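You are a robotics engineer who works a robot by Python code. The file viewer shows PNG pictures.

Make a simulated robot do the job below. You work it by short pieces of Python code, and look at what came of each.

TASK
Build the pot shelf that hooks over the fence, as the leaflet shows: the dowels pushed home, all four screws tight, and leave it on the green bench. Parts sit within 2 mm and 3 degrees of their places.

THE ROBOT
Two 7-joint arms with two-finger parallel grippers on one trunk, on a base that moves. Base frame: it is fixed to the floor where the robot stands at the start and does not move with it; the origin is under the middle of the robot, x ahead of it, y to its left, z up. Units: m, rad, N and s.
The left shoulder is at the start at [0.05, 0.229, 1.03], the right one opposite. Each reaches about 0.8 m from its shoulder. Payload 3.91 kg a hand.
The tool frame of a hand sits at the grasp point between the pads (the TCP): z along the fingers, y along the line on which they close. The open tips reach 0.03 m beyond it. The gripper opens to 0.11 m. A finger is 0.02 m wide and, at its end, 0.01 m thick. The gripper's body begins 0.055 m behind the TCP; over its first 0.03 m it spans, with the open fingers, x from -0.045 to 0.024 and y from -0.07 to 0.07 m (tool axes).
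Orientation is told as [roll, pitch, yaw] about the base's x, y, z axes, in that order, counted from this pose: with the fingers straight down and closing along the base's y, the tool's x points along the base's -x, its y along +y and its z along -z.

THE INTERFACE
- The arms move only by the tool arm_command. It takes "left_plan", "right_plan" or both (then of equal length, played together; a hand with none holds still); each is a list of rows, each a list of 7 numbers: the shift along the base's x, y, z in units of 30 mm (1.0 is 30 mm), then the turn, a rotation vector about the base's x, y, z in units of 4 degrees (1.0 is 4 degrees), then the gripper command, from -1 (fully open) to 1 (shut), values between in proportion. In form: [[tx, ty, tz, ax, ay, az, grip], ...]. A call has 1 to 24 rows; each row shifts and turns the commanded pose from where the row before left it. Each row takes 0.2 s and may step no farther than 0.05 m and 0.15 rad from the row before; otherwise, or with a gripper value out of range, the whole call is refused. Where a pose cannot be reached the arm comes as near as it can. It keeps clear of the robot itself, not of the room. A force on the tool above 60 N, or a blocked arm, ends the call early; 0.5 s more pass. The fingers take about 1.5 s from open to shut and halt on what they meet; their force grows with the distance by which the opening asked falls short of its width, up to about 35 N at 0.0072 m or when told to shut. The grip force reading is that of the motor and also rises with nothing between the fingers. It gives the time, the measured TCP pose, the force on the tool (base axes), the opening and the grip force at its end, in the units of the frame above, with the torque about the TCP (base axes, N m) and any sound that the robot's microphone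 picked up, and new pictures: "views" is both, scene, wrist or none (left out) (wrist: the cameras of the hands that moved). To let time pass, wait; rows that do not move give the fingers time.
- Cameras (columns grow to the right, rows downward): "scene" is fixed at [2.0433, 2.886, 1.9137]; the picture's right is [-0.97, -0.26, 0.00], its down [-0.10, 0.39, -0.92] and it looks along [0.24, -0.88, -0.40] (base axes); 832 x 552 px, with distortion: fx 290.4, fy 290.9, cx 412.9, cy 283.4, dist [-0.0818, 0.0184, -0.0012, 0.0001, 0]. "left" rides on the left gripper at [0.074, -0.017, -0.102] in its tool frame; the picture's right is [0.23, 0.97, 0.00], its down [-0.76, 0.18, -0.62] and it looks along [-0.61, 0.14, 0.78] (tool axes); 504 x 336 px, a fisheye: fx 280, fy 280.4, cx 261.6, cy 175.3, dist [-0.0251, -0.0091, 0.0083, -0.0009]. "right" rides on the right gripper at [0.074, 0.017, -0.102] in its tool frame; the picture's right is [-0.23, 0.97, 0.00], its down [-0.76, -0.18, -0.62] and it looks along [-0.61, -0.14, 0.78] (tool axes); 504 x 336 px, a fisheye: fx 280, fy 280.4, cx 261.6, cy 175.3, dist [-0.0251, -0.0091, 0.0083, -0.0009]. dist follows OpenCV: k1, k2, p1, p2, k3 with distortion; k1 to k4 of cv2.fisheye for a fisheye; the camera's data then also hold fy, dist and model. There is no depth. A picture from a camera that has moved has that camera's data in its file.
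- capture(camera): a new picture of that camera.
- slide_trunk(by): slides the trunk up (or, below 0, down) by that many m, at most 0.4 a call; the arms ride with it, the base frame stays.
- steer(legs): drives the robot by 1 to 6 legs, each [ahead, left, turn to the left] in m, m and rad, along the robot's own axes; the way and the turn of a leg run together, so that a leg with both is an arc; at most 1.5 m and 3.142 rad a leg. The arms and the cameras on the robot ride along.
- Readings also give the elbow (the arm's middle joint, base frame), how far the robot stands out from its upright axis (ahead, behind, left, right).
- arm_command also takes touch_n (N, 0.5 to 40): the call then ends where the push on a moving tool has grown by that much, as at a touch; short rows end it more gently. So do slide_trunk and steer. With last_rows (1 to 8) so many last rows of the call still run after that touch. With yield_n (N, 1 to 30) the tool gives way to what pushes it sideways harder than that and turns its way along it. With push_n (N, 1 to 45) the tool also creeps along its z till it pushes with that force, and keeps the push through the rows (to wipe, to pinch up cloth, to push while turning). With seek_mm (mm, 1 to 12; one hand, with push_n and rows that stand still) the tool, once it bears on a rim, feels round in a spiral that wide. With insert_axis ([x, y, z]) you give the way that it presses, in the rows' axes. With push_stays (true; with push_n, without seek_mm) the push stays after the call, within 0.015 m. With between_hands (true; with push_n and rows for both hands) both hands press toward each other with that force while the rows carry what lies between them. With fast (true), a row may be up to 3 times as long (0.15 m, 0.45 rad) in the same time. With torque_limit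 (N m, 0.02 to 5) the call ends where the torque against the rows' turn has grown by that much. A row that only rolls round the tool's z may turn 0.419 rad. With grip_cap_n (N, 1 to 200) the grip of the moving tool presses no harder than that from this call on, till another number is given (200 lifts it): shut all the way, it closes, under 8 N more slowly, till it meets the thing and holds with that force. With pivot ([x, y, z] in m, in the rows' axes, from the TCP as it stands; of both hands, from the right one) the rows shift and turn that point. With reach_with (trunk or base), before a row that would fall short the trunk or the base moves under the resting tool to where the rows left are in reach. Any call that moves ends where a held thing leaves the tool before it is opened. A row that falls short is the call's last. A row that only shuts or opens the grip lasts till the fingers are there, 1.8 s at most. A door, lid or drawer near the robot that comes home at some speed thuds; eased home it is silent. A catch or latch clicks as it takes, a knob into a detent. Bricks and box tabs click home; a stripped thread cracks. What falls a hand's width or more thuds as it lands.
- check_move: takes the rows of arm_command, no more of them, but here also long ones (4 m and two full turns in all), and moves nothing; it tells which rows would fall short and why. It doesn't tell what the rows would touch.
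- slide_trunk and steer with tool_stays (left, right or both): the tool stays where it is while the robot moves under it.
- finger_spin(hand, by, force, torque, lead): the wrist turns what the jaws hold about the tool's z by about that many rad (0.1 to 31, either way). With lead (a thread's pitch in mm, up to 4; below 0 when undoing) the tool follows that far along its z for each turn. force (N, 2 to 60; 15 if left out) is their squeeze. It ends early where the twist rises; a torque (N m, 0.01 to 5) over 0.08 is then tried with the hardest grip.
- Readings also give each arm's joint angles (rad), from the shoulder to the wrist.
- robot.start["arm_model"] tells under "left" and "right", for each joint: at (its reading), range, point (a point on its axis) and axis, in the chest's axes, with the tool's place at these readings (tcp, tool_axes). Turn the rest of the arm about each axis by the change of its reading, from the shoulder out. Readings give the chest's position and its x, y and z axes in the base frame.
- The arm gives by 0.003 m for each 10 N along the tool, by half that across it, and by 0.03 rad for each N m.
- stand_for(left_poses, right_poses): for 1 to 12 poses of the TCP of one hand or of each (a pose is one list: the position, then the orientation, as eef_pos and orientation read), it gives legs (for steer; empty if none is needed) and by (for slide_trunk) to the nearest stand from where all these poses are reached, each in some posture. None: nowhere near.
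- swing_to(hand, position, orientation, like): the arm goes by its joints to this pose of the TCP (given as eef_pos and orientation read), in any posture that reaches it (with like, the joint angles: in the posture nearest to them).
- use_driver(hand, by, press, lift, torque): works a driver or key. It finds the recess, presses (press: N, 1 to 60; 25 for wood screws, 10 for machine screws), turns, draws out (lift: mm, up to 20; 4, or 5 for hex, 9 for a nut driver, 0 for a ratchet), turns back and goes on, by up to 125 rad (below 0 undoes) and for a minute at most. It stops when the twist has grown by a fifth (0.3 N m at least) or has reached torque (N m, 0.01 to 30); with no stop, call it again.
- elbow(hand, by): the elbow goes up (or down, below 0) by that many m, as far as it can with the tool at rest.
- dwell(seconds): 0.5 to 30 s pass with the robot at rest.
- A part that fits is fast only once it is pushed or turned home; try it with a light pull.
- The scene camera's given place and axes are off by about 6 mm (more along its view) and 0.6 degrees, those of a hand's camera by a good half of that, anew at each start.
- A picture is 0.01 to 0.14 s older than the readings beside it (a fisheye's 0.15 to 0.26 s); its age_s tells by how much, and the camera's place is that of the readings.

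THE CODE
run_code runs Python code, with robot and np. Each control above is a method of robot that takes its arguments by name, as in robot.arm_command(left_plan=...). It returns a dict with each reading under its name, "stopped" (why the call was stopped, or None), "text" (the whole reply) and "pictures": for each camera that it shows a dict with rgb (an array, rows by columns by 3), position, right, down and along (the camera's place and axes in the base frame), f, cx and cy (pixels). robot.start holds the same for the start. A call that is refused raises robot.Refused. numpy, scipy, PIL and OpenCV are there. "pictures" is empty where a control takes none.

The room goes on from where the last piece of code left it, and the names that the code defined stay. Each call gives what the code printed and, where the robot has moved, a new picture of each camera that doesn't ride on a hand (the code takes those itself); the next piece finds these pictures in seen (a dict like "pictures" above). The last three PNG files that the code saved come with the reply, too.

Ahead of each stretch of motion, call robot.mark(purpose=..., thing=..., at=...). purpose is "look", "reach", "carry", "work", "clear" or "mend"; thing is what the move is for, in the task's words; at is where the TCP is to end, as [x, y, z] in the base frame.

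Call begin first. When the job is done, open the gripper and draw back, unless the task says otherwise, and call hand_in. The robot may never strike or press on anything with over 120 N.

Request:
begin()

```text
The code runs in /workdir/runs/start0.
time_s: 0.0
left_eef_pos: [0.2856, 0.3842, 1.1079]
left_orientation: [0.0, -0.002, 0.001]
left_wrist_force: [0.4, -0.3, 0.5]
left_moment: [0.01, 0.02, 0.0]
left_width: 0.1099
left_finger_force: 0.0
left_joint angles: [0.267, 2.11, 0.29, 1.888, 2.285, -1.885, 0.443]
left_elbow: [0.0238, 0.4922, 1.1954]
right_eef_pos: [0.4135, 0.0462, 1.167]
right_orientation: [-0.001, 0.0, 0.0]
right_wrist_force: [-0.9, 0.7, 0.9]
right_moment: [-0.04, 0.0, 0.0]
right_width: 0.1099
right_finger_force: 0.0
right_joint angles: [2.231, -0.058, -1.426, 0.939, -1.054, 2.011, -1.977]
right_elbow: [0.2909, -0.1924, 1.2196]
trunk travel left (down, up): [-0.25, 0.253]
robot x, y, heading: [0.0005, 0.0002, -0.0]
stands out: [0.459, 0.295, 0.565, 0.295]
chest position: [-0.0007, -0.0008, 1.03]
chest axes: [[1.0, 0.0, 0.0], [0.0, 1.0, 0.0], [0.0, 0.0, 1.0]]
at 0 s; pictures: scene
```

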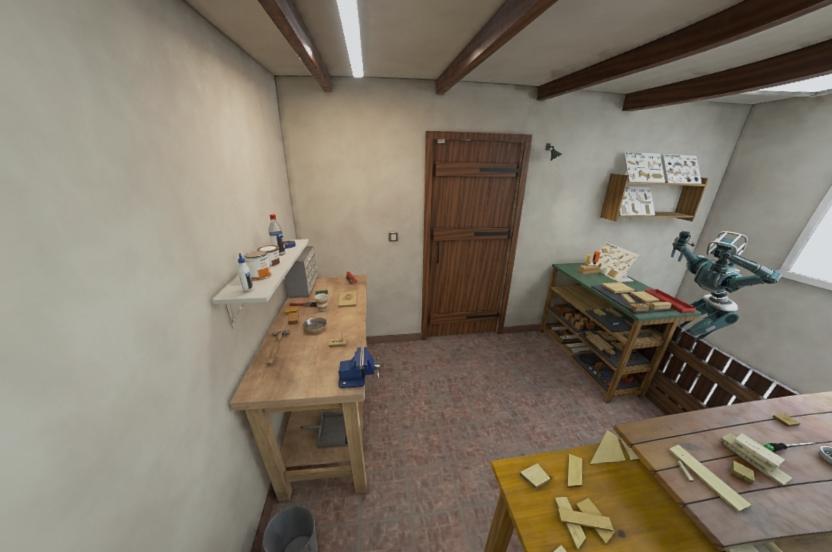

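```python
from PIL import Image
import cv2, json
print(robot.start.keys())
def save(p,name,scale=1):
    im=Image.fromarray(p['rgb'])
    if scale!=1: im=im.resize((int(im.width*scale),int(im.height*scale)),Image.LANCZOS)
    im.save(name)
P={}
for c in ['scene','left','right']:
    r=robot.capture(camera=c)
    P[c]=r['pictures'][c]
    print({k:v for k,v in P[c].items() if k!='rgb'})
im=Image.fromarray(P['scene']['rgb']).crop((520,130,832,420)).resize((312*4,290*4),Image.LANCZOS); im.save('s.png')
save(P['left'],'l.png',2); save(P['right'],'r.png',2)
print(robot.start['arm_model'])
print(robot.start['text'])
```

```text
dict_keys(['stopped', 'text', 'time_s', 'left_eef_pos', 'left_orientation', 'left_wrist_force', 'left_moment', 'left_width', 'left_finger_force', 'left_joint angles', 'left_elbow', 'right_eef_pos', 'right_orientation', 'right_wrist_force', 'right_moment', 'right_width', 'right_finger_force', 'right_joint angles', 'right_elbow', 'trunk travel left (down, up)', 'robot x, y, heading', 'stands out', 'chest position', 'chest axes', 'pictures', 'arm_model'])
{'position': array([2.0433, 2.886 , 1.9137]), 'right': array([-0.9657, -0.2595,  0.    ]), 'down': array([-0.1041,  0.3874, -0.916 ]), 'along': array([ 0.2377, -0.8846, -0.4012]), 'f': 290.4, 'cx': 412.9, 'cy': 283.4, 'fy': 290.9, 'dist': array([-0.0818,  0.0184, -0.0012,  0.0001,  0.    ]), 'model': 'radial', 'age_s': 0.118}
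{'position': array([0.2117, 0.3698, 1.2095]), 'right': array([-0.2275,  0.9737, -0.    ]), 'down': array([0.762 , 0.178 , 0.6226]), 'along': array([ 0.6063,  0.1416, -0.7826]), 'f': 280.0, 'cx': 261.6, 'cy': 175.3, 'fy': 280.4, 'dist': array([-0.0251, -0.0091,  0.0083, -0.0009]), 'model': 'fisheye', 'age_s': 0.261}
{'position': array([0.3401, 0.0645, 1.2697]), 'right': array([0.2266, 0.974 , 0.0013]), 'down': array([ 0.7622, -0.1781,  0.6223]), 'along': array([ 0.6064, -0.14  , -0.7828]), 'f': 280.0, 'cx': 261.6, 'cy': 175.3, 'fy': 280.4, 'dist': array([-0.0251, -0.0091,  0.0083, -0.0009]), 'model': 'fisheye', 'age_s': 0.248}
{'left': {'at': [0.26721, 2.10958, 0.2892, 1.88932, 2.28533, -1.88565, 0.44314], 'range': [[-1.15192, 2.96706], [-0.40143, 2.56563], [-2.56563, 2.56563], [0.03491, 2.51327], [-2.86234, 2.86234], [-2.00713, 2.00713], [-3.00197, 3.00197]], 'point': [[0.05, 0.1646, 0.0], [0.05, 0.229, 0.0], [0.0374, 0.3088, 0.046], [0.0252, 0.4922, 0.1632], [0.1105, 0.4684, 0.2054], [0.2857, 0.3852, 0.2685], [0.2857, 0.3852, 0.2135]], 'axis': [[0.0, -1.0, 0.0], [0.9645, 0.0, 0.264], [0.1355, -0.8584, -0.4948], [0.4922, 0.4918, -0.7182], [-0.859, 0.4077, -0.3096], [-0.4288, -0.9034, 0.0], [0.0, 0.0, 1.0]], 'slides': [False, False, False, False, False, False, False], 'tcp': [0.2857, 0.3852, 0.0785], 'tool_axes': [[-1.0, -0.0001, 0.0], [-0.0001, 1.0, 0.0], [0.0, 0.0, -1.0]]}, 'right': {'at': [2.23001, -0.05829, -1.42558, 0.93811, -1.05488, 2.00992, -1.97798], 'range': [[-1.15192, 2.96706], [-0.40143, 2.56563], [-2.56563, 2.56563], [0.03491, 2.51327], [-2.86234, 2.86234], [-2.00713, 2.00713], [-3.00197, 3.00197]], 'point': [[0.05, -0.1646, 0.0], [0.05, -0.229, 0.0], [0.1234, -0.2236, 0.0569], [0.2919, -0.1912, 0.1911], [0.3407, -0.1222, 0.2409], [0.4138, 0.0474, 0.3277], [0.4138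, 0.0474, 0.2727]], 'axis': [[0.0, -1.0, 0.0], [0.6125, 0.0, -0.7905], [0.7891, 0.0582, 0.6115], [-0.5994, -0.1444, 0.7873], [0.3584, 0.8311, 0.4253], [-0.9183, 0.396, 0.0], [0.0, 0.0001, -1.0]], 'slides': [False, False, False, False, False, False, False], 'tcp': [0.4138, 0.0474, 0.1377], 'tool_axes': [[-1.0, 0.0001, 0.0], [0.0001, 1.0, 0.0001], [0.0, 0.0001, -1.0]]}}
time_s: 0.0
left_eef_pos: [0.2856, 0.3842, 1.1079]
left_orientation: [0.0, -0.002, 0.001]
left_wrist_force: [0.4, -0.3, 0.5]
left_moment: [0.01, 0.02, 0.0]
left_width: 0.1099
left_finger_force: 0.0
left_joint angles: [0.267, 2.11, 0.29, 1.888, 2.285, -1.885, 0.443]
left_elbow: [0.0238, 0.4922, 1.1954]
right_eef_pos: [0.4135, 0.0462, 1.167]
right_orientation: [-0.001, 0.0, 0.0]
right_wrist_force: [-0.9, 0.7, 0.9]
right_moment: [-0.04, 0.0, 0.0]
right_width: 0.1099
right_finger_force: 0.0
right_joint angles: [2.231, -0.058, -1.426, 0.939, -1.054, 2.011, -1.977]
right_elbow: [0.2909, -0.1924, 1.2196]
trunk travel left (down, up): [-0.25, 0.253]
robot x, y, heading: [0.0005, 0.0002, -0.0]
stands out: [0.459, 0.295, 0.565, 0.295]
chest position: [-0.0007, -0.0008, 1.03]
chest axes: [[1.0, 0.0, 0.0], [0.0, 1.0, 0.0], [0.0, 0.0, 1.0]]
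at 0 s; pictures: s.png, l.png, r.png
```

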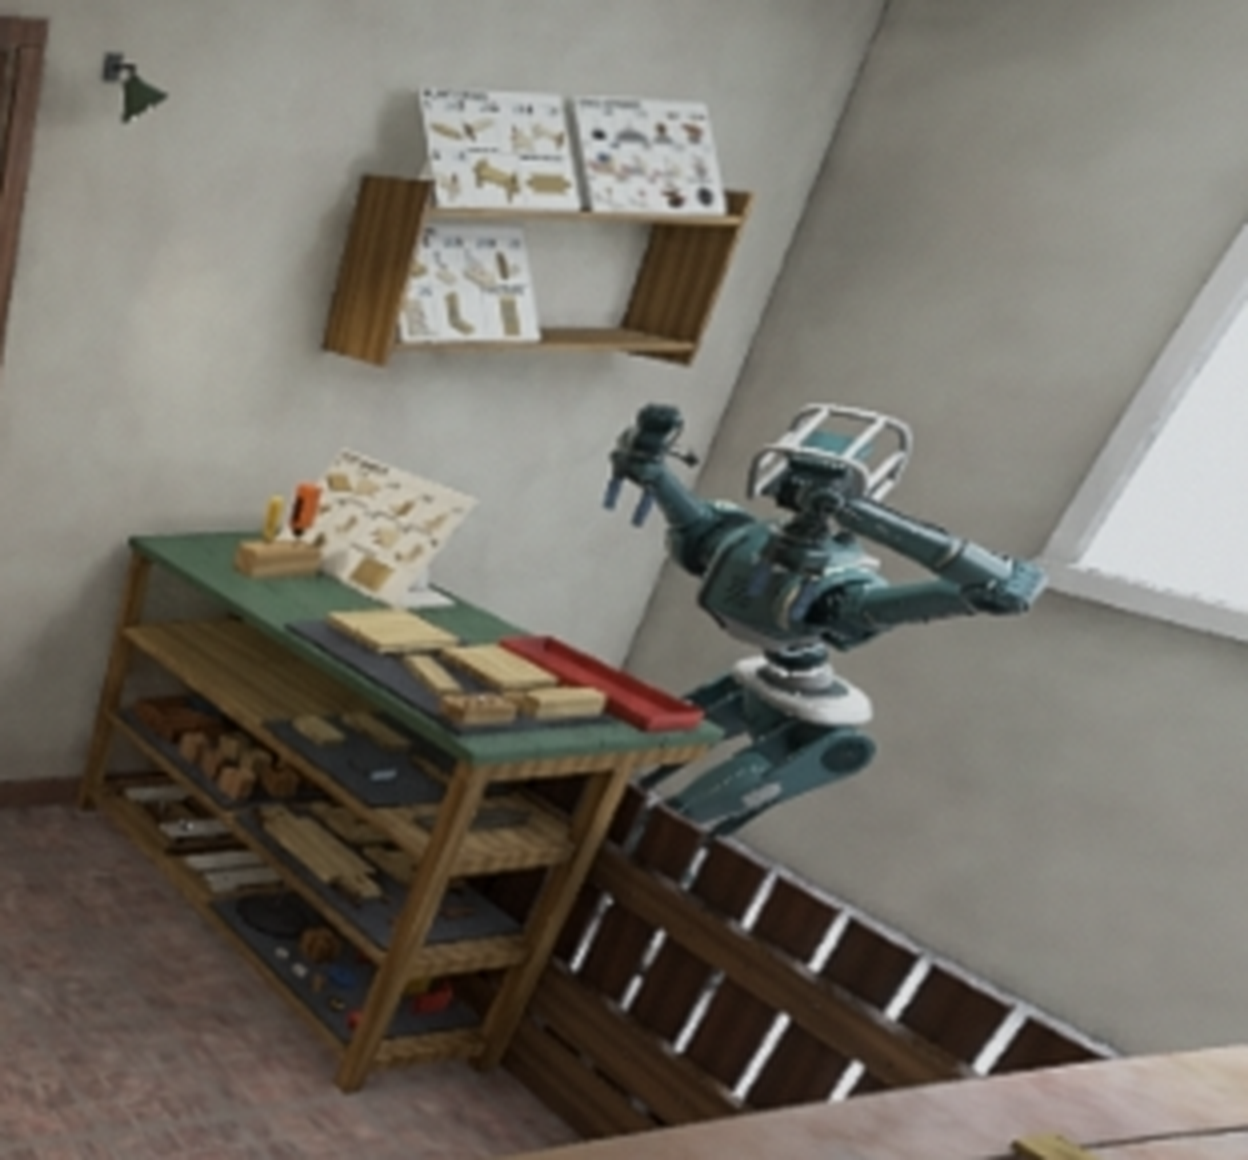

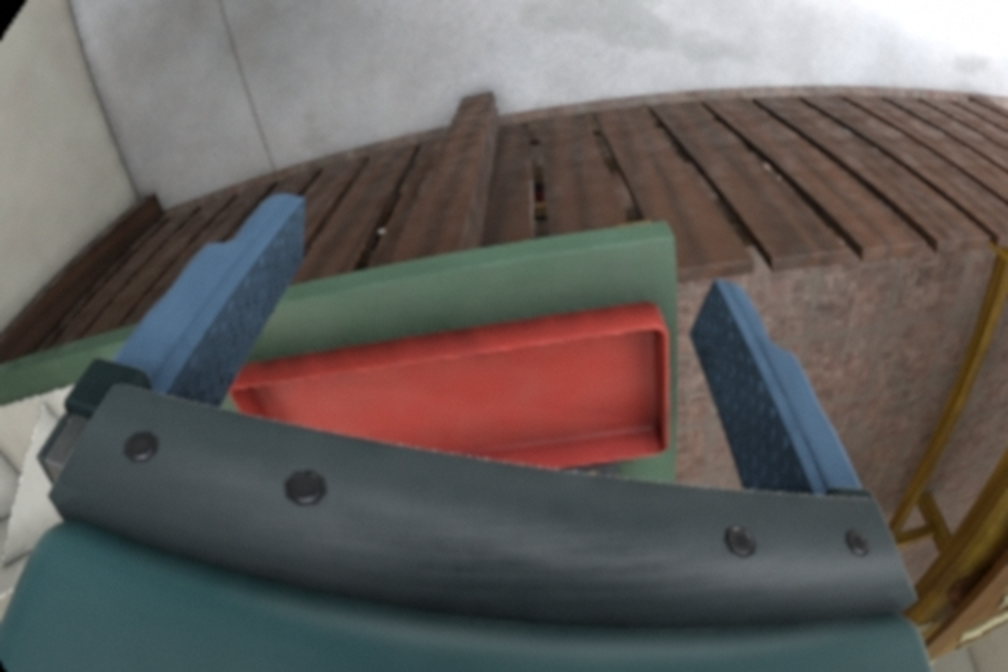

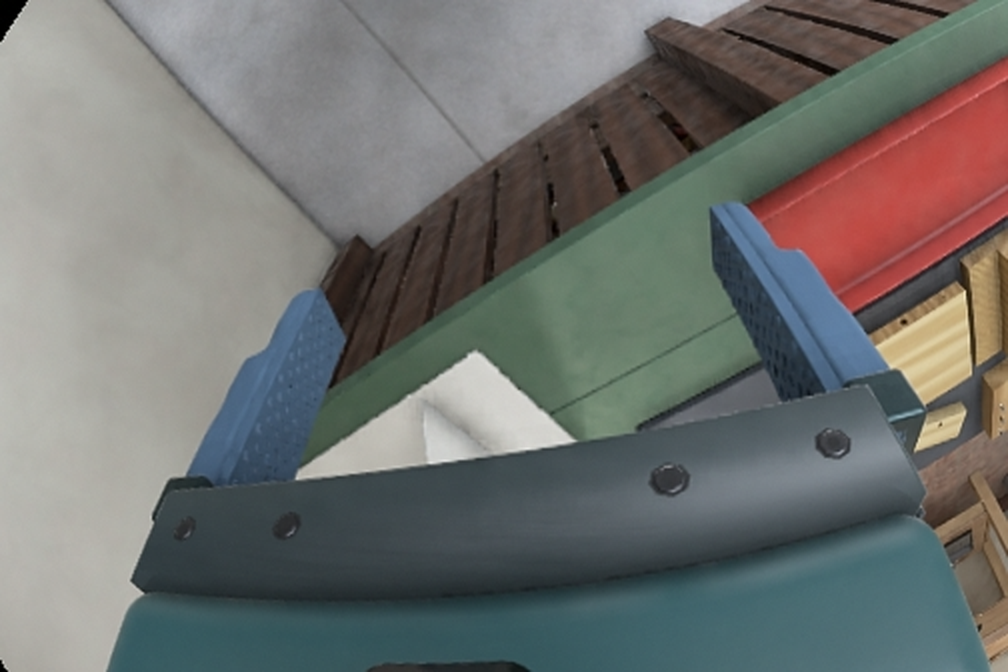

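```python
from scipy.spatial.transform import Rotation as Rot
np.set_printoptions(precision=4,suppress=True)
def K_of(p): return np.array([[p['f'],0,p['cx']],[0,p['fy'],p['cy']],[0,0,1.]])
def Rc(p): return np.array([p['right'],p['down'],p['along']]).T
def ray(p,u,v):
    pt=np.array([[[u,v]]],float)
    if p['model']=='fisheye':
        x=(u-p['cx'])/p['f']; y=(v-p['cy'])/p['fy']; rd=np.hypot(x,y); th=rd; k=p['dist']
        for i in range(20):
            f=th*(1+k[0]*th**2+k[1]*th**4+k[2]*th**6+k[3]*th**8)-rd
            df=1+3*k[0]*th**2+5*k[1]*th**4+7*k[2]*th**6+9*k[3]*th**8
            th-=f/df
        d=np.array([np.sin(th)*x/max(rd,1e-9),np.sin(th)*y/max(rd,1e-9),np.cos(th)])
    else:
        n=cv2.undistortPointsIter(pt,K_of(p),np.array(p['dist']),None,None,(cv2.TERM_CRITERIA_COUNT|cv2.TERM_CRITERIA_EPS,100,1e-9))[0,0]
        d=np.array([n[0],n[1],1.])
    d=Rc(p)@d
    return np.array(p['position']),d/np.linalg.norm(d)
def proj(p,X):
    X=np.atleast_2d(np.array(X,float))
    c=(X-np.array(p['position']))@Rc(p)
    k=p['dist']
    if p['model']=='fisheye':
        r=np.hypot(c[:,0],c[:,1]); th=np.arctan2(r,c[:,2])
        td=th*(1+k[0]*th**2+k[1]*th**4+k[2]*th**6+k[3]*th**8)
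        s=td/np.maximum(r,1e-12)
        return np.stack([p['f']*c[:,0]*s+p['cx'],p['fy']*c[:,1]*s+p['cy']],1)
    x=c[:,0]/c[:,2]; y=c[:,1]/c[:,2]; r2=x*x+y*y
    rad=1+k[0]*r2+k[1]*r2**2+k[4]*r2**3
    xd=x*rad+2*k[2]*x*y+k[3]*(r2+2*x*x); yd=y*rad+k[2]*(r2+2*y*y)+2*k[3]*x*y
    return np.stack([p['f']*xd+p['cx'],p['fy']*yd+p['cy']],1)
def onz(p,u,v,z):
    o,d=ray(p,u,v); return o+d*(z-o[2])/d[2]
def tri(obs):
    A=np.zeros((3,3)); b=np.zeros(3); R=[]
    for p,u,v in obs:
        o,d=ray(p,u,v); M=np.eye(3)-np.outer(d,d); A+=M; b+=M@o; R.append((o,M))
    X=np.linalg.solve(A,b)
    return X,[round(float(np.linalg.norm(M@(X-o))),4) for o,M in R]
S=P['scene']
def sc(u,v): return (S,520+(u+.5)/4-.5,130+(v+.5)/4-.5)
print(tri([sc(720,735),(P['left'],336,112.5)]))
print(tri([sc(700,712),(P['left'],330,153)]))
for z in [0.7,0.75,0.8]:
    print(z,[onz(*sc(*q),z) for q in [(130,540),(470,762),(720,735)]])
print('leg',onz(*sc(345,1088),0),onz(*sc(85,805),0),onz(*sc(495,1068),0))
# stack several scene frames to lessen the grain
ims=[robot.capture(camera='scene')['pictures']['scene']['rgb'].astype(float) for i in range(8)]
Sm=np.mean(ims,0).astype(np.uint8)
Image.fromarray(Sm).crop((570,230,710,330)).resize((1400,1000),Image.BICUBIC).save('s.png')
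```

```text
(array([0.3525, 0.5168, 0.8452]), [0.0028, 0.0028])
(array([0.3993, 0.5134, 0.8876]), [0.0008, 0.0008])
0.7 [array([ 1.2353, -0.8014,  0.7   ]), array([0.7481, 0.4666, 0.7   ]), array([0.1206, 0.1973, 0.7   ])]
0.75 [array([ 1.2686, -0.6494,  0.75  ]), array([0.8014, 0.5663, 0.75  ]), array([0.1998, 0.3081, 0.75  ])]
0.8 [array([ 1.3018, -0.4975,  0.8   ]), array([0.8548, 0.666 , 0.8   ]), array([0.279 , 0.4189, 0.8   ])]
leg [0.8837 0.7134 0.    ] [ 1.3071 -0.3509  0.    ] [0.5251 0.5759 0.    ]
at 0 s; pictures: s.png
```

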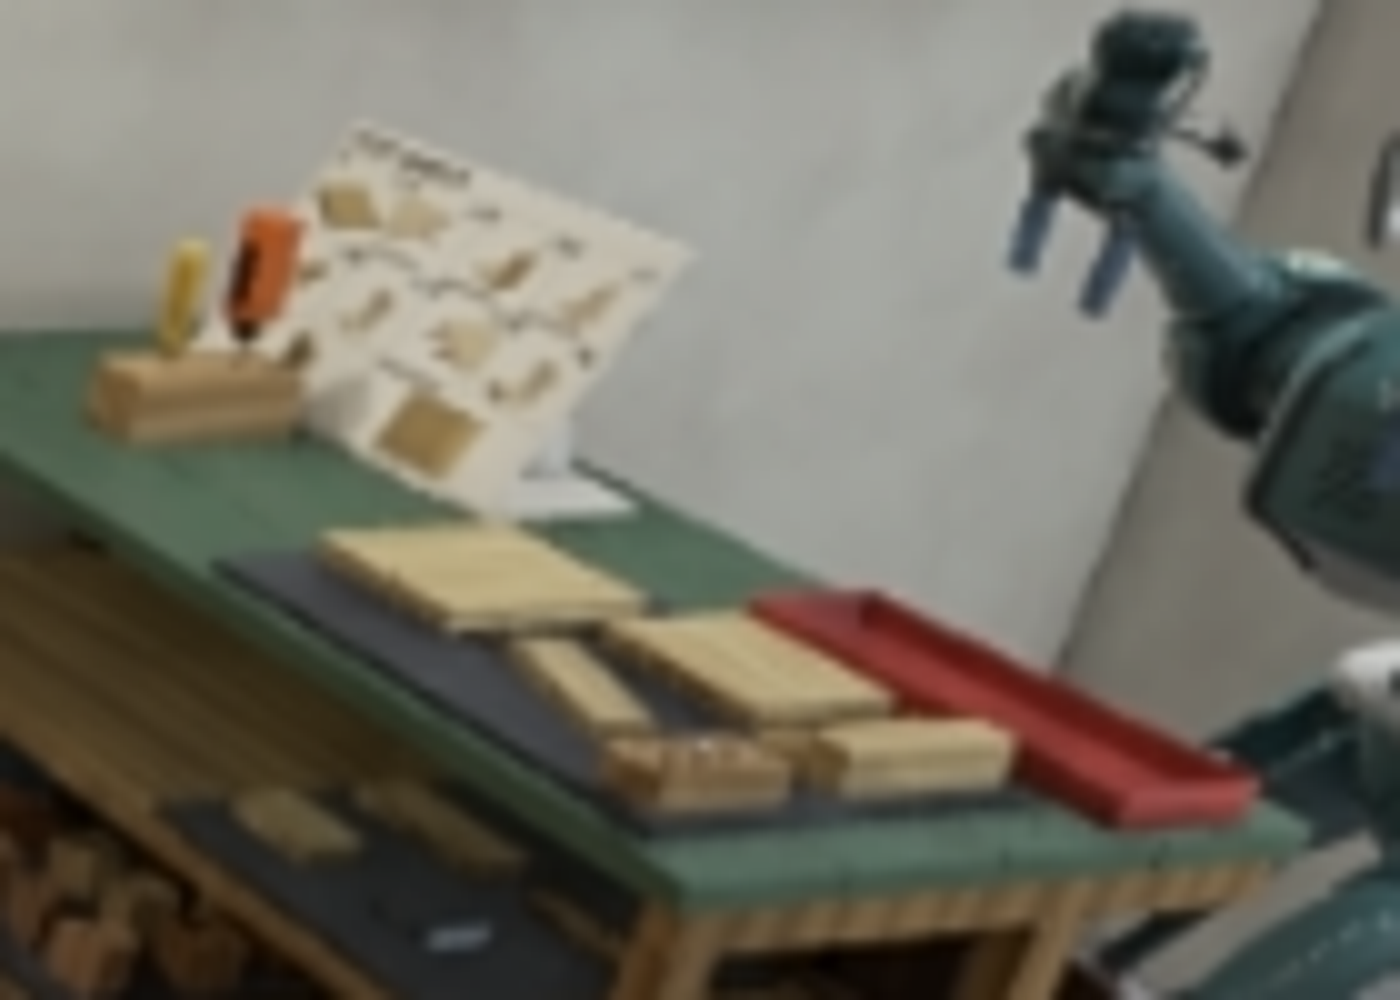

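```python
def s2(u,v): return (S,570+(u+.5)/10-.5,230+(v+.5)/10-.5)
z=0.85
print('bench',[onz(*sc(*q),z) for q in [(130,540),(470,762),(720,735)]])
for n,q,zz in [('matA',(215,565),z),('matB',(650,835),z),('matC',(1050,800),z),('board1',(320,535),z+.02),('board1',(520,527),z+.02),('board1',(645,595),z+.02),('board1',(450,612),z+.02),
 ('b2',(605,625),z+.02),('b2',(760,705),z+.02),('b2',(890,690),z+.02),('slat',(520,642),z+.02),('slat',(630,730),z+.02),('screwblock',(700,750),z+.04),('blk',(920,730),z+.04),
 ('toolblock',(130,440),z),('toolblock',(300,425),z),('leaf bottom',(500,520),z+.01),('stand',(635,510),z),('tray',(750,605),z+.03),('tray',(870,593),z+.03),('tray',(1125,800),z+.03),('tray',(1255,780),z+.03)]:
    print(n,onz(*s2(*q),zz))
R=P['right']
print('stand corner',onz(R,237,175.5,z),'mat corner',onz(R,318,214,z))
print('fence top?',tri([(R,332,9),(P['left'],238,47)]))
print(robot.start['text'][-300:])
```

```text
bench [array([ 1.3351, -0.3456,  0.85  ]), array([0.9081, 0.7656, 0.85  ]), array([0.3582, 0.5296, 0.85  ])]
matA [1.0741 0.177  0.85  ]
matB [0.8819 0.6503 0.85  ]
matC [0.5277 0.5066 0.85  ]
board1 [0.9726 0.1263 0.87  ]
board1 [0.7729 0.0541 0.87  ]
board1 [0.7179 0.1977 0.87  ]
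board1 [0.9115 0.2846 0.87  ]
b2 [0.7818 0.2789 0.87  ]
b2 [0.7144 0.4214 0.87  ]
b2 [0.5873 0.361  0.87  ]
slat [0.8722 0.3373 0.87  ]
slat [0.8453 0.5003 0.87  ]
screwblock [0.826  0.5707 0.89  ]
blk [0.6273 0.4863 0.89  ]
toolblock [ 1.0695 -0.1454  0.85  ]
toolblock [ 0.8781 -0.2411  0.85  ]
leaf bottom [0.7738 0.013  0.86  ]
stand [ 0.6152 -0.0786  0.85  ]
tray [0.6433 0.2228 0.88  ]
tray [0.5189 0.1645 0.88  ]
tray [0.5095 0.559  0.88  ]
tray [0.3824 0.4943 0.88  ]
stand corner [ 0.6549 -0.0567  0.85  ] mat corner [0.7996 0.0859 0.85  ]
fence top? (array([0.4733, 0.3334, 0.072 ]), [0.003, 0.003])
39, -1.054, 2.011, -1.977]
right_elbow: [0.2909, -0.1924, 1.2196]
trunk travel left (down, up): [-0.25, 0.253]
robot x, y, heading: [0.0005, 0.0002, -0.0]
stands out: [0.459, 0.295, 0.565, 0.295]
chest position: [-0.0007, -0.0008, 1.03]
chest axes: [[1.0, 0.0, 0.0], [0.0, 1.0, 0.0], [0.0, 0.0, 1.0]]
at 0 s; pictures: none, as the robot has not moved
```

```python
U=np.array([0.933,0.359,0]);U/=np.linalg.norm(U);V=np.array([-U[1],U[0],0])
def uv(X): return np.array([X@U,X@V,X[2]])
L=P['left']
print('fence foot L',[uv(onz(L,u/2,v/2,0)) for u,v in [(165,210),(330,160),(500,115),(700,100),(850,92),(990,95)]])
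print('fence foot R',[uv(onz(R,u/2,v/2,0)) for u,v in [(340,250),(490,165),(650,55),(745,3)]])
def onu(p,u,v,uu):
    o,d=ray(p,u,v); return o+d*(uu-o@U)/(d@U)
for uu in [0.5,0.55,0.6]:
    print(uu,'fence top L',[uv(onu(L,u/2,v/2,uu)) for u,v in [(690,280),(860,258),(1000,245)]])
    print(uu,'fence top S',[uv(onu(*sc(u,v),uu)) for u,v in [(640,790),(850,915),(1110,1055)]])
print('fence foot S',[uv(onz(*sc(u,v),0)) for u,v in [(500,1070),(590,1140)]])
print('room corner S',uv(onz(S,365,345,0)),uv(onz(S,540,331,0)), uv(onz(S,265,500,0)))
for zz in [0.75,0.85]:
  print('tables',[uv(onz(S,u,v,zz)) for u,v in [(491,462),(615,427),(831,393),(690,520),(232,405),(363,398),(367,277)]])
print('cam',uv(S['position']))
Image.fromarray(Sm).crop((560,280,832,552)).resize((1088,1088),Image.BICUBIC).save('s.png')
```

```text
fence foot L [array([ 0.6703, -0.7553,  0.    ]), array([ 0.6602, -0.2313,  0.    ]), array([0.629 , 0.1767, 0.    ]), array([0.635 , 0.6226, 0.    ]), array([0.6104, 1.0178, 0.    ]), array([0.5735, 1.5274, 0.    ])]
fence foot R [array([ 0.6224, -0.8379,  0.    ]), array([ 0.6684, -0.3773,  0.    ]), array([0.6389, 0.0801, 0.    ]), array([0.6313, 0.3464, 0.    ])]
0.5 fence top L [array([0.5   , 0.3406, 0.9467]), array([0.5   , 0.4594, 0.9377]), array([0.5   , 0.6054, 0.9298])]
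0.5 fence top S [array([0.5   , 0.2509, 0.652 ]), array([0.5   , 0.6699, 0.6482]), array([0.5   , 1.013 , 0.6568])]
0.55 fence top L [array([0.55  , 0.3617, 0.8693]), array([0.55  , 0.5156, 0.8576]), array([0.55  , 0.7045, 0.8473])]
0.55 fence top S [array([0.55  , 0.2859, 0.6778]), array([0.55  , 0.6963, 0.6741]), array([0.55  , 1.0323, 0.6825])]
0.6 fence top L [array([0.6   , 0.3828, 0.7918]), array([0.6   , 0.5717, 0.7775]), array([0.6   , 0.8036, 0.7648])]
0.6 fence top S [array([0.6   , 0.3209, 0.7036]), array([0.6   , 0.7227, 0.7   ]), array([0.6   , 1.0517, 0.7082])]
fence foot S [array([0.6903, 0.3561, 0.    ]), array([ 0.6582,  0.5616, -0.    ])]
room corner S [ 3.1943 -0.7456  0.    ] [ 1.106  -0.7957  0.    ] [3.7527 0.8573 0.    ]
tables [array([2.5341, 1.2192, 0.75  ]), array([1.8779, 1.1343, 0.75  ]), array([0.4936, 1.0981, 0.75  ]), array([1.895, 1.538, 0.75 ]), array([3.7713, 0.7937, 0.75  ]), array([3.0868, 0.794 , 0.75  ]), array([ 3.129 , -0.8998,  0.75  ])]
tables [array([2.5693, 1.2828, 0.85  ]), array([1.9694, 1.2052, 0.85  ]), array([0.7041, 1.1721, 0.85  ]), array([1.9851, 1.5743, 0.85  ]), array([3.7002, 0.8939, 0.85  ]), array([3.0745, 0.8942, 0.85  ]), array([ 3.113 , -0.6541,  0.85  ])]
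cam [2.9434 1.9597 1.9137]
at 0 s; pictures: s.png
```

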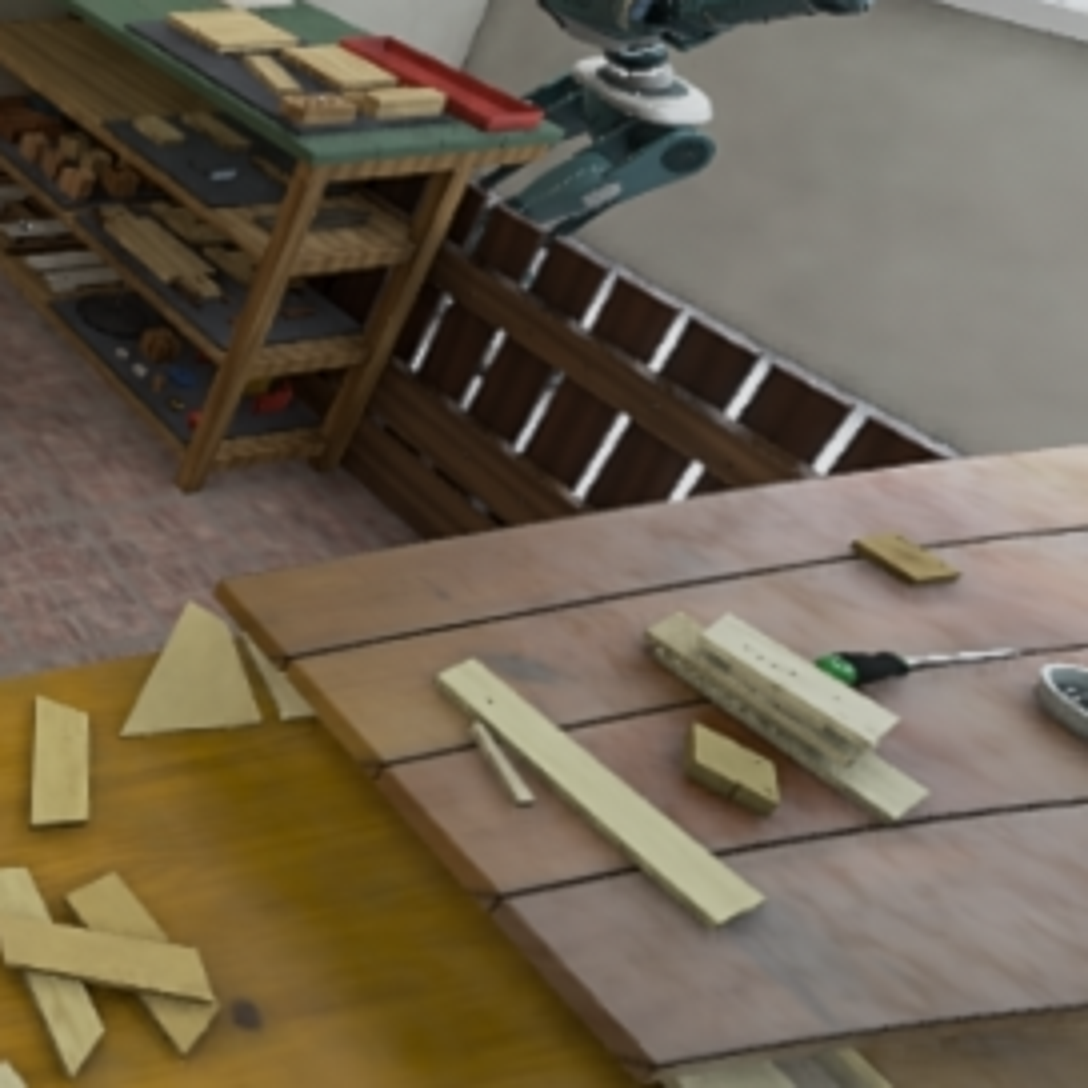

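```python
print('post',[uv(onz(L,u/2,v/2,0)) for u,v in [(462,97),(493,92)]],[uv(onz(R,u/2,v/2,0)) for u,v in [(645,33),(668,17),(358,236)]])
print('bench edge L',[uv(onz(L,u/2,v/2,.85)) for u,v in [(668,222),(500,245),(300,283),(130,325),(10,362),(676,470)]])
print('bench edge R',[uv(onz(R,u/2,v/2,.85)) for u,v in [(335,385),(500,272),(700,150),(860,65),(975,3)]])
print('stand R',[uv(onz(R,u/2,v/2,.853)) for u,v in [(474,351),(575,438),(302,470),(425,402)]])
print('stand L',[uv(onz(L,u/2,v/2,.853)) for u,v in [(72,386),(3,407)]])
print('mat R',[uv(onz(R,u/2,v/2,.853)) for u,v in [(637,427),(760,368),(875,315),(1005,220)]])
print('tray L',[uv(onz(L,u/2,v/2,.875)) for u,v in [(235,372),(655,303),(667,450)]])
print('leaf bottom',[uv(onz(*s2(*q),.86)) for q in [(500,520),(310,425),(190,360)]])
for zz in [1.0,1.05,1.1]:
    print(zz,[uv(onz(*s2(*q),zz)) for q in [(355,120),(695,250)]])
print('toolblock',[uv(onz(*s2(*q),.85)) for q in [(90,415),(130,440),(300,425)]])
Image.fromarray(Sm).crop((585,236,645,286)).resize((1200,1000),Image.LANCZOS).save('s.png')
```

```text
post [array([0.5744, 0.102 , 0.    ]), array([0.5741, 0.1699, 0.    ])] [array([0.588, 0.097, 0.   ]), array([0.5802, 0.1631, 0.    ]), array([ 0.622 , -0.7688,  0.    ])]
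bench edge L [array([0.5109, 0.3493, 0.85  ]), array([0.515 , 0.2266, 0.85  ]), array([0.5214, 0.0636, 0.85  ]), array([ 0.5302, -0.1422,  0.85  ]), array([ 0.5434, -0.4099,  0.85  ]), array([0.7928, 0.3657, 0.85  ])]
bench edge R [array([ 0.5439, -0.4385,  0.85  ]), array([ 0.5338, -0.2166,  0.85  ]), array([ 0.5274, -0.0175,  0.85  ]), array([0.5249, 0.148 , 0.85  ]), array([0.5167, 0.304 , 0.85  ])]
stand R [array([ 0.5891, -0.2865,  0.853 ]), array([ 0.7486, -0.2691,  0.853 ]), array([ 0.6172, -0.5842,  0.853 ]), array([ 0.6141, -0.3702,  0.853 ])]
stand L [array([ 0.5912, -0.2977,  0.853 ]), array([ 0.6111, -0.5107,  0.853 ])]
mat R [array([ 0.7732, -0.2043,  0.853 ]), array([ 0.7735, -0.0556,  0.853 ]), array([0.7842, 0.0868, 0.853 ]), array([0.7597, 0.288 , 0.853 ])]
tray L [array([ 0.583 , -0.0208,  0.875 ]), array([0.5632, 0.334 , 0.875 ]), array([0.7287, 0.3484, 0.875 ])]
leaf bottom [array([ 0.7268, -0.2657,  0.86  ]), array([ 0.7428, -0.5158,  0.86  ]), array([ 0.743 , -0.7095,  0.86  ])]
1.0 [array([ 0.2414, -1.1363,  1.    ]), array([ 0.2253, -0.6222,  1.    ])]
1.05 [array([ 0.3893, -0.9669,  1.05  ]), array([ 0.3741, -0.4809,  1.05  ])]
1.1 [array([ 0.5371, -0.7974,  1.1   ]), array([ 0.5228, -0.3397,  1.1   ])]
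toolblock [array([ 0.9438, -0.59  ,  0.85  ]), array([ 0.9459, -0.5198,  0.85  ]), array([ 0.7329, -0.5404,  0.85  ])]
at 0 s; pictures: s.png
```

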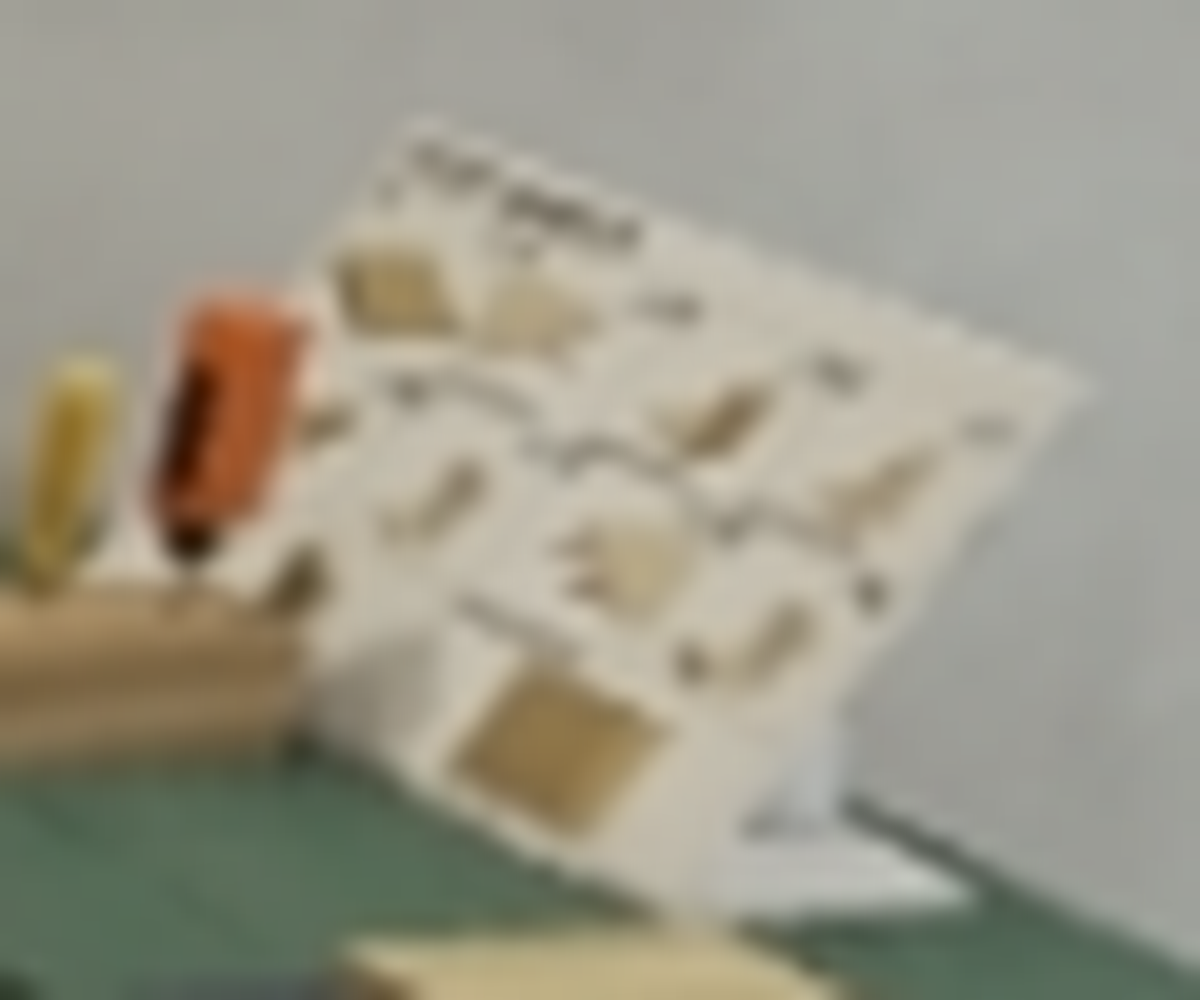

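```python
HD=np.radians(23.0)
U=np.array([np.cos(HD),np.sin(HD),0]);V=np.array([-U[1],U[0],0]);Z=np.array([0,0,1.])
B=np.array([U,V,Z]).T   # bench frame -> base frame
def uv(X): return np.array(X)@B
def xy(q): return np.array(q,float)@B.T
R0=np.diag([-1.,1,-1])
def Rof(o): return Rot.from_euler('xyz',o).as_matrix()@R0
def oof(Rm): return Rot.from_matrix(Rm@R0.T).as_euler('xyz')
ST=dict(robot.start)
LOG=[]
def upd(r):
    global ST
    for k,v in r.items():
        if k!='pictures': ST[k]=v
    LOG.append({k:v for k,v in r.items() if k!='pictures'})
    return r
def pose(h): return np.array(ST[h+'_eef_pos']),Rof(ST[h+'_orientation'])
def leg_to(uu,vv,hd):
    x,y,th=ST['robot x, y, heading']
    d=xy([uu,vv,0])[:2]-np.array([x,y]); dt=HD+hd-th
    a=th+dt/2; c,s=np.cos(a),np.sin(a)
    k=1 if abs(dt)<1e-6 else dt/(2*np.sin(dt/2))
    return [float(k*(c*d[0]+s*d[1])),float(k*(-s*d[0]+c*d[1])),float(dt)]
PIC={}
def cap(c,name=None):
    p=robot.capture(camera=c)['pictures'][c]
    if name: PIC[name]=p
    return p
def capn(c,name=None,n=4):
    ps=[robot.capture(camera=c)['pictures'][c] for i in range(n)]
    p=dict(ps[-1]); p['rgb']=np.clip(np.mean([q['rgb'].astype(float) for q in ps],0)+.5,0,255).astype(np.uint8)
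    if c!='scene': p['tcp']=pose(c)
    p['cam']=c
    if name: PIC[name]=p
    return p
PIC['L0']=L;PIC['R0']=R
robot.mark(purpose='reach',thing='the green bench with the leaflet and parts',at=list(xy([0.65,-0.03,1.32])))
r=upd(robot.slide_trunk(by=0.15)); print(r['stopped'])
lg=leg_to(0.24,-0.08,0); print(lg)
r=upd(robot.steer(legs=[lg])); print(r['text'])
print(uv([*ST['robot x, y, heading'][:2],0]),np.degrees(ST['robot x, y, heading'][2]))
save(capn('left','L1'),'l.png',2); save(capn('right','R1'),'r.png',2)
```

```text
None
[0.2522920776307319, -0.03084868283105216, 0.4014257279586958]
time_s: 4.6
left_eef_pos: [0.3583, 0.4875, 1.2585]
left_orientation: [0.0, 0.0, 0.408]
left_wrist_force: [0.4, -0.3, -0.4]
left_moment: [0.0, -0.04, 0.01]
left_width: 0.1099
left_finger_force: 0.0
left_joint angles: [0.265, 2.112, 0.293, 1.883, 2.288, -1.89, 0.442]
left_elbow: [0.0751, 0.4812, 1.3425]
right_eef_pos: [0.6099, 0.2303, 1.3177]
right_orientation: [-0.001, 0.001, 0.411]
right_wrist_force: [-0.6, 0.6, 0.0]
right_moment: [0.0, 0.01, -0.06]
right_width: 0.1099
right_finger_force: 0.1
right_joint angles: [2.232, -0.061, -1.421, 0.93, -1.058, 2.016, -1.979]
right_elbow: [0.5945, -0.0365, 1.3705]
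trunk travel left (down, up): [-0.398, 0.105]
robot x, y, heading: [0.2474, 0.0185, 0.406]
stands out: [0.459, 0.295, 0.564, 0.295]
chest position: [0.2484, 0.0214, 1.1776]
chest axes: [[0.9171, 0.3988, -0.0003], [-0.3988, 0.9171, 0.0], [0.0003, 0.0002, 1.0]]
[ 0.235  -0.0796  0.    ] 23.262086482311425
at 5 s; pictures: scene, l.png, r.png
```

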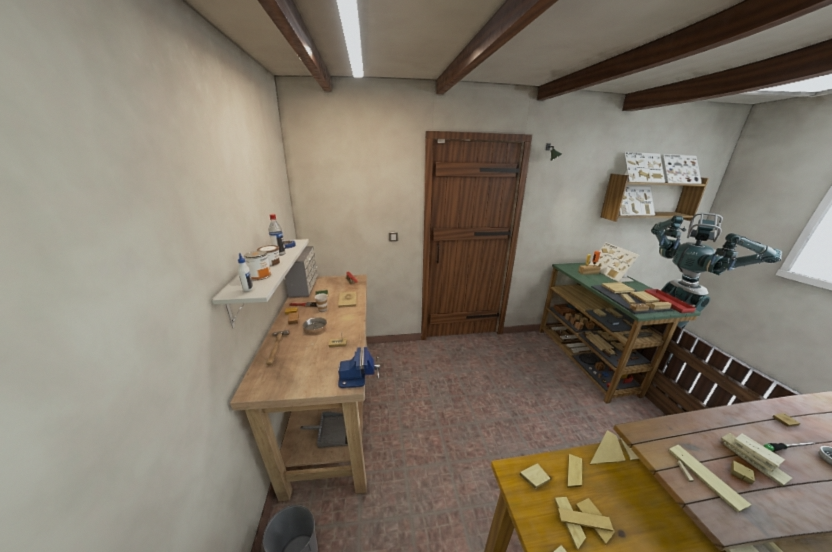

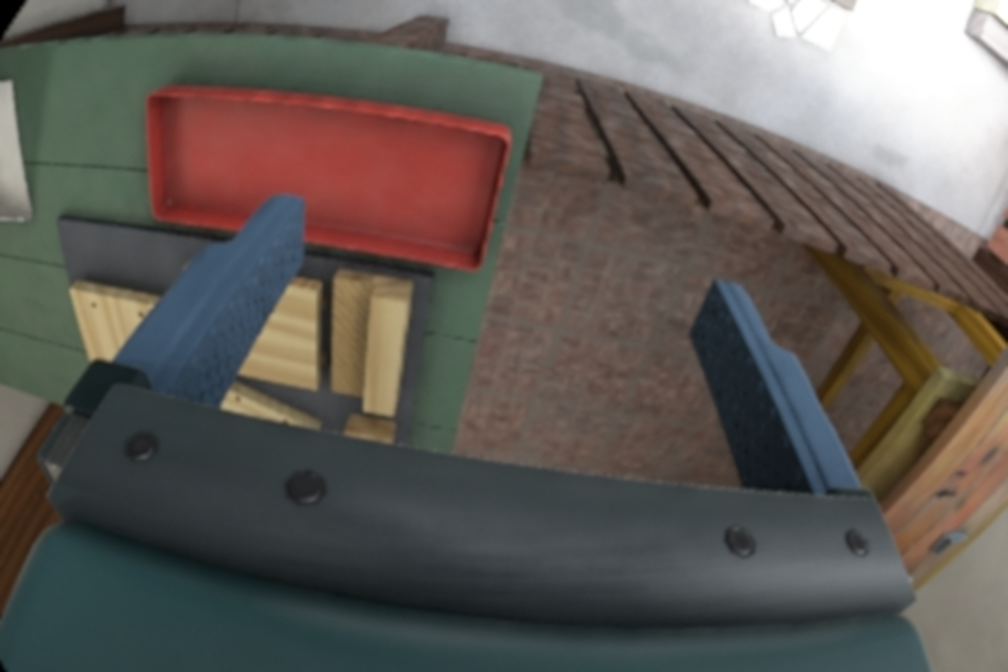

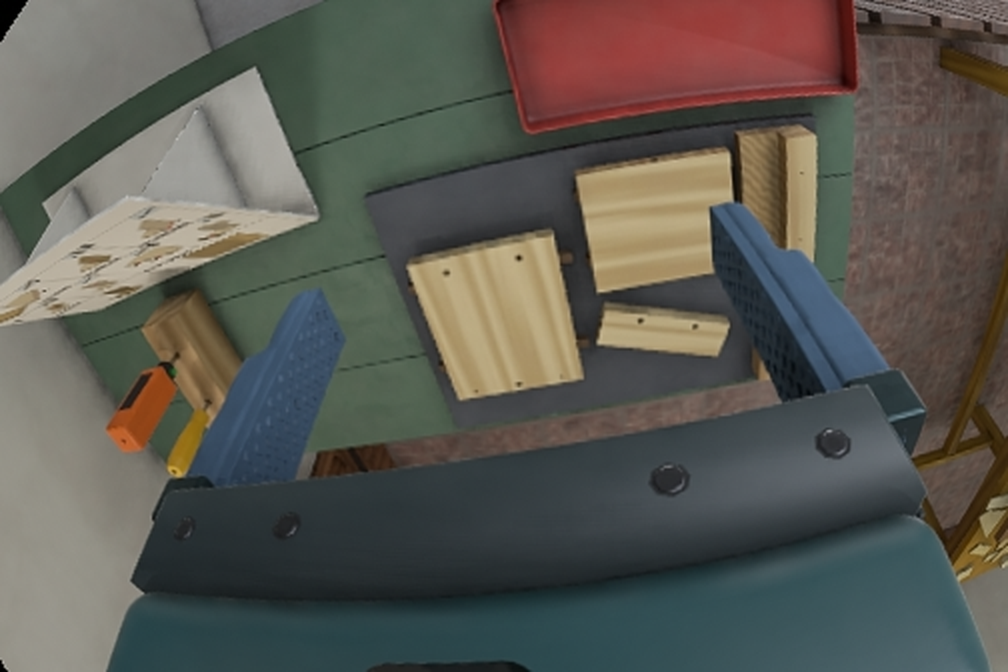

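```python
from PIL import ImageDraw
def rect(p,O,ex,ey,w,h,res):
    # picture of the plane O+a*ex+b*ey (bench frame), a to the right, b downward
    a=(np.arange(int(w/res))+.5)*res; b=(np.arange(int(h/res))+.5)*res
    A,Bb=np.meshgrid(a,b)
    X=np.array(O)[None]+A.reshape(-1,1)*np.array(ex)[None]+Bb.reshape(-1,1)*np.array(ey)[None]
    q=proj(p,xy(X)).astype(np.float32)
    return cv2.remap(p['rgb'],q[:,0].reshape(A.shape),q[:,1].reshape(A.shape),cv2.INTER_CUBIC)
def top(p,u0,u1,v0,v1,z,res,name=None,grid=0.05):
    im=Image.fromarray(rect(p,[u1,v1,z],[0,-1,0],[-1,0,0],v1-v0,u1-u0,res))
    if grid:
        d=ImageDraw.Draw(im)
        for uu in np.arange(np.ceil(u0/grid)*grid,u1,grid):
            y=(u1-uu)/res; d.line([(0,y),(12,y)],fill=(0,255,255)); d.text((14,y-5),'%.2f'%uu,fill=(0,255,255))
            for vv in np.arange(np.ceil(v0/grid)*grid,v1,grid):
                x=(v1-vv)/res; d.line([(x-2,y),(x+2,y)],fill=(0,255,255)); d.line([(x,y-2),(x,y+2)],fill=(0,255,255))
        for vv in np.arange(np.ceil(v0/grid)*grid,v1,grid):
            x=(v1-vv)/res; d.line([(x,0),(x,12)],fill=(0,255,255)); d.text((x-12,14),'%.2f'%vv,fill=(0,255,255))
    if name: im.save(name)
    return im
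def crop(p,box,s,name):
    im=Image.fromarray(p['rgb']).crop(box); im=im.resize((im.width*s,im.height*s),Image.BICUBIC); im.save(name)
R1=PIC['R1'];L1=PIC['L1']
def h(p,u,v,s=2,o=(0,0)): return (p,o[0]+(u+.5)/s-.5,o[1]+(v+.5)/s-.5)
def T(*obs):
    X,e=tri(obs); return uv(X),e
print('stand corner',T(h(R1,258,68),h(R,474,351),h(L1,12,80)))
print('mat corner',T(h(R1,365,195),h(R,637,427),h(L1,60,217)))
print('bench corner',T(h(L1,543,73),h(L,670,224)))
print('leaf TR',T(h(R1,133,197),s2(695,250)))
print('leaf BR',T(h(R1,318,218),s2(500,520)))
print('orange top',T(h(R1,125,437),s2(272,212)))
print('yellow top',T(h(R1,177,470),s2(193,243)))
top(R1,0.55,1.15,-0.3,0.4,0.87,0.0006,'a.png')
crop(R1,(0,20,200,250),5,'b.png')
```

```text
stand corner (array([ 0.5778, -0.3032,  0.8563]), [0.0059, 0.002, 0.0041])
mat corner (array([ 0.7575, -0.229 ,  0.8629]), [0.0021, 0.0025, 0.0021])
bench corner (array([0.529 , 0.3324, 0.8417]), [0.0023, 0.0023])
leaf TR (array([ 0.6158, -0.2699,  1.1373]), [0.0057, 0.0057])
leaf BR (array([ 0.7554, -0.2702,  0.8819]), [0.0137, 0.0137])
orange top (array([ 0.8522, -0.5219,  1.0963]), [0.0019, 0.0019])
yellow top (array([ 0.9379, -0.5183,  1.0692]), [0.0015, 0.0015])
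at 5 s; pictures: a.png, b.png
```

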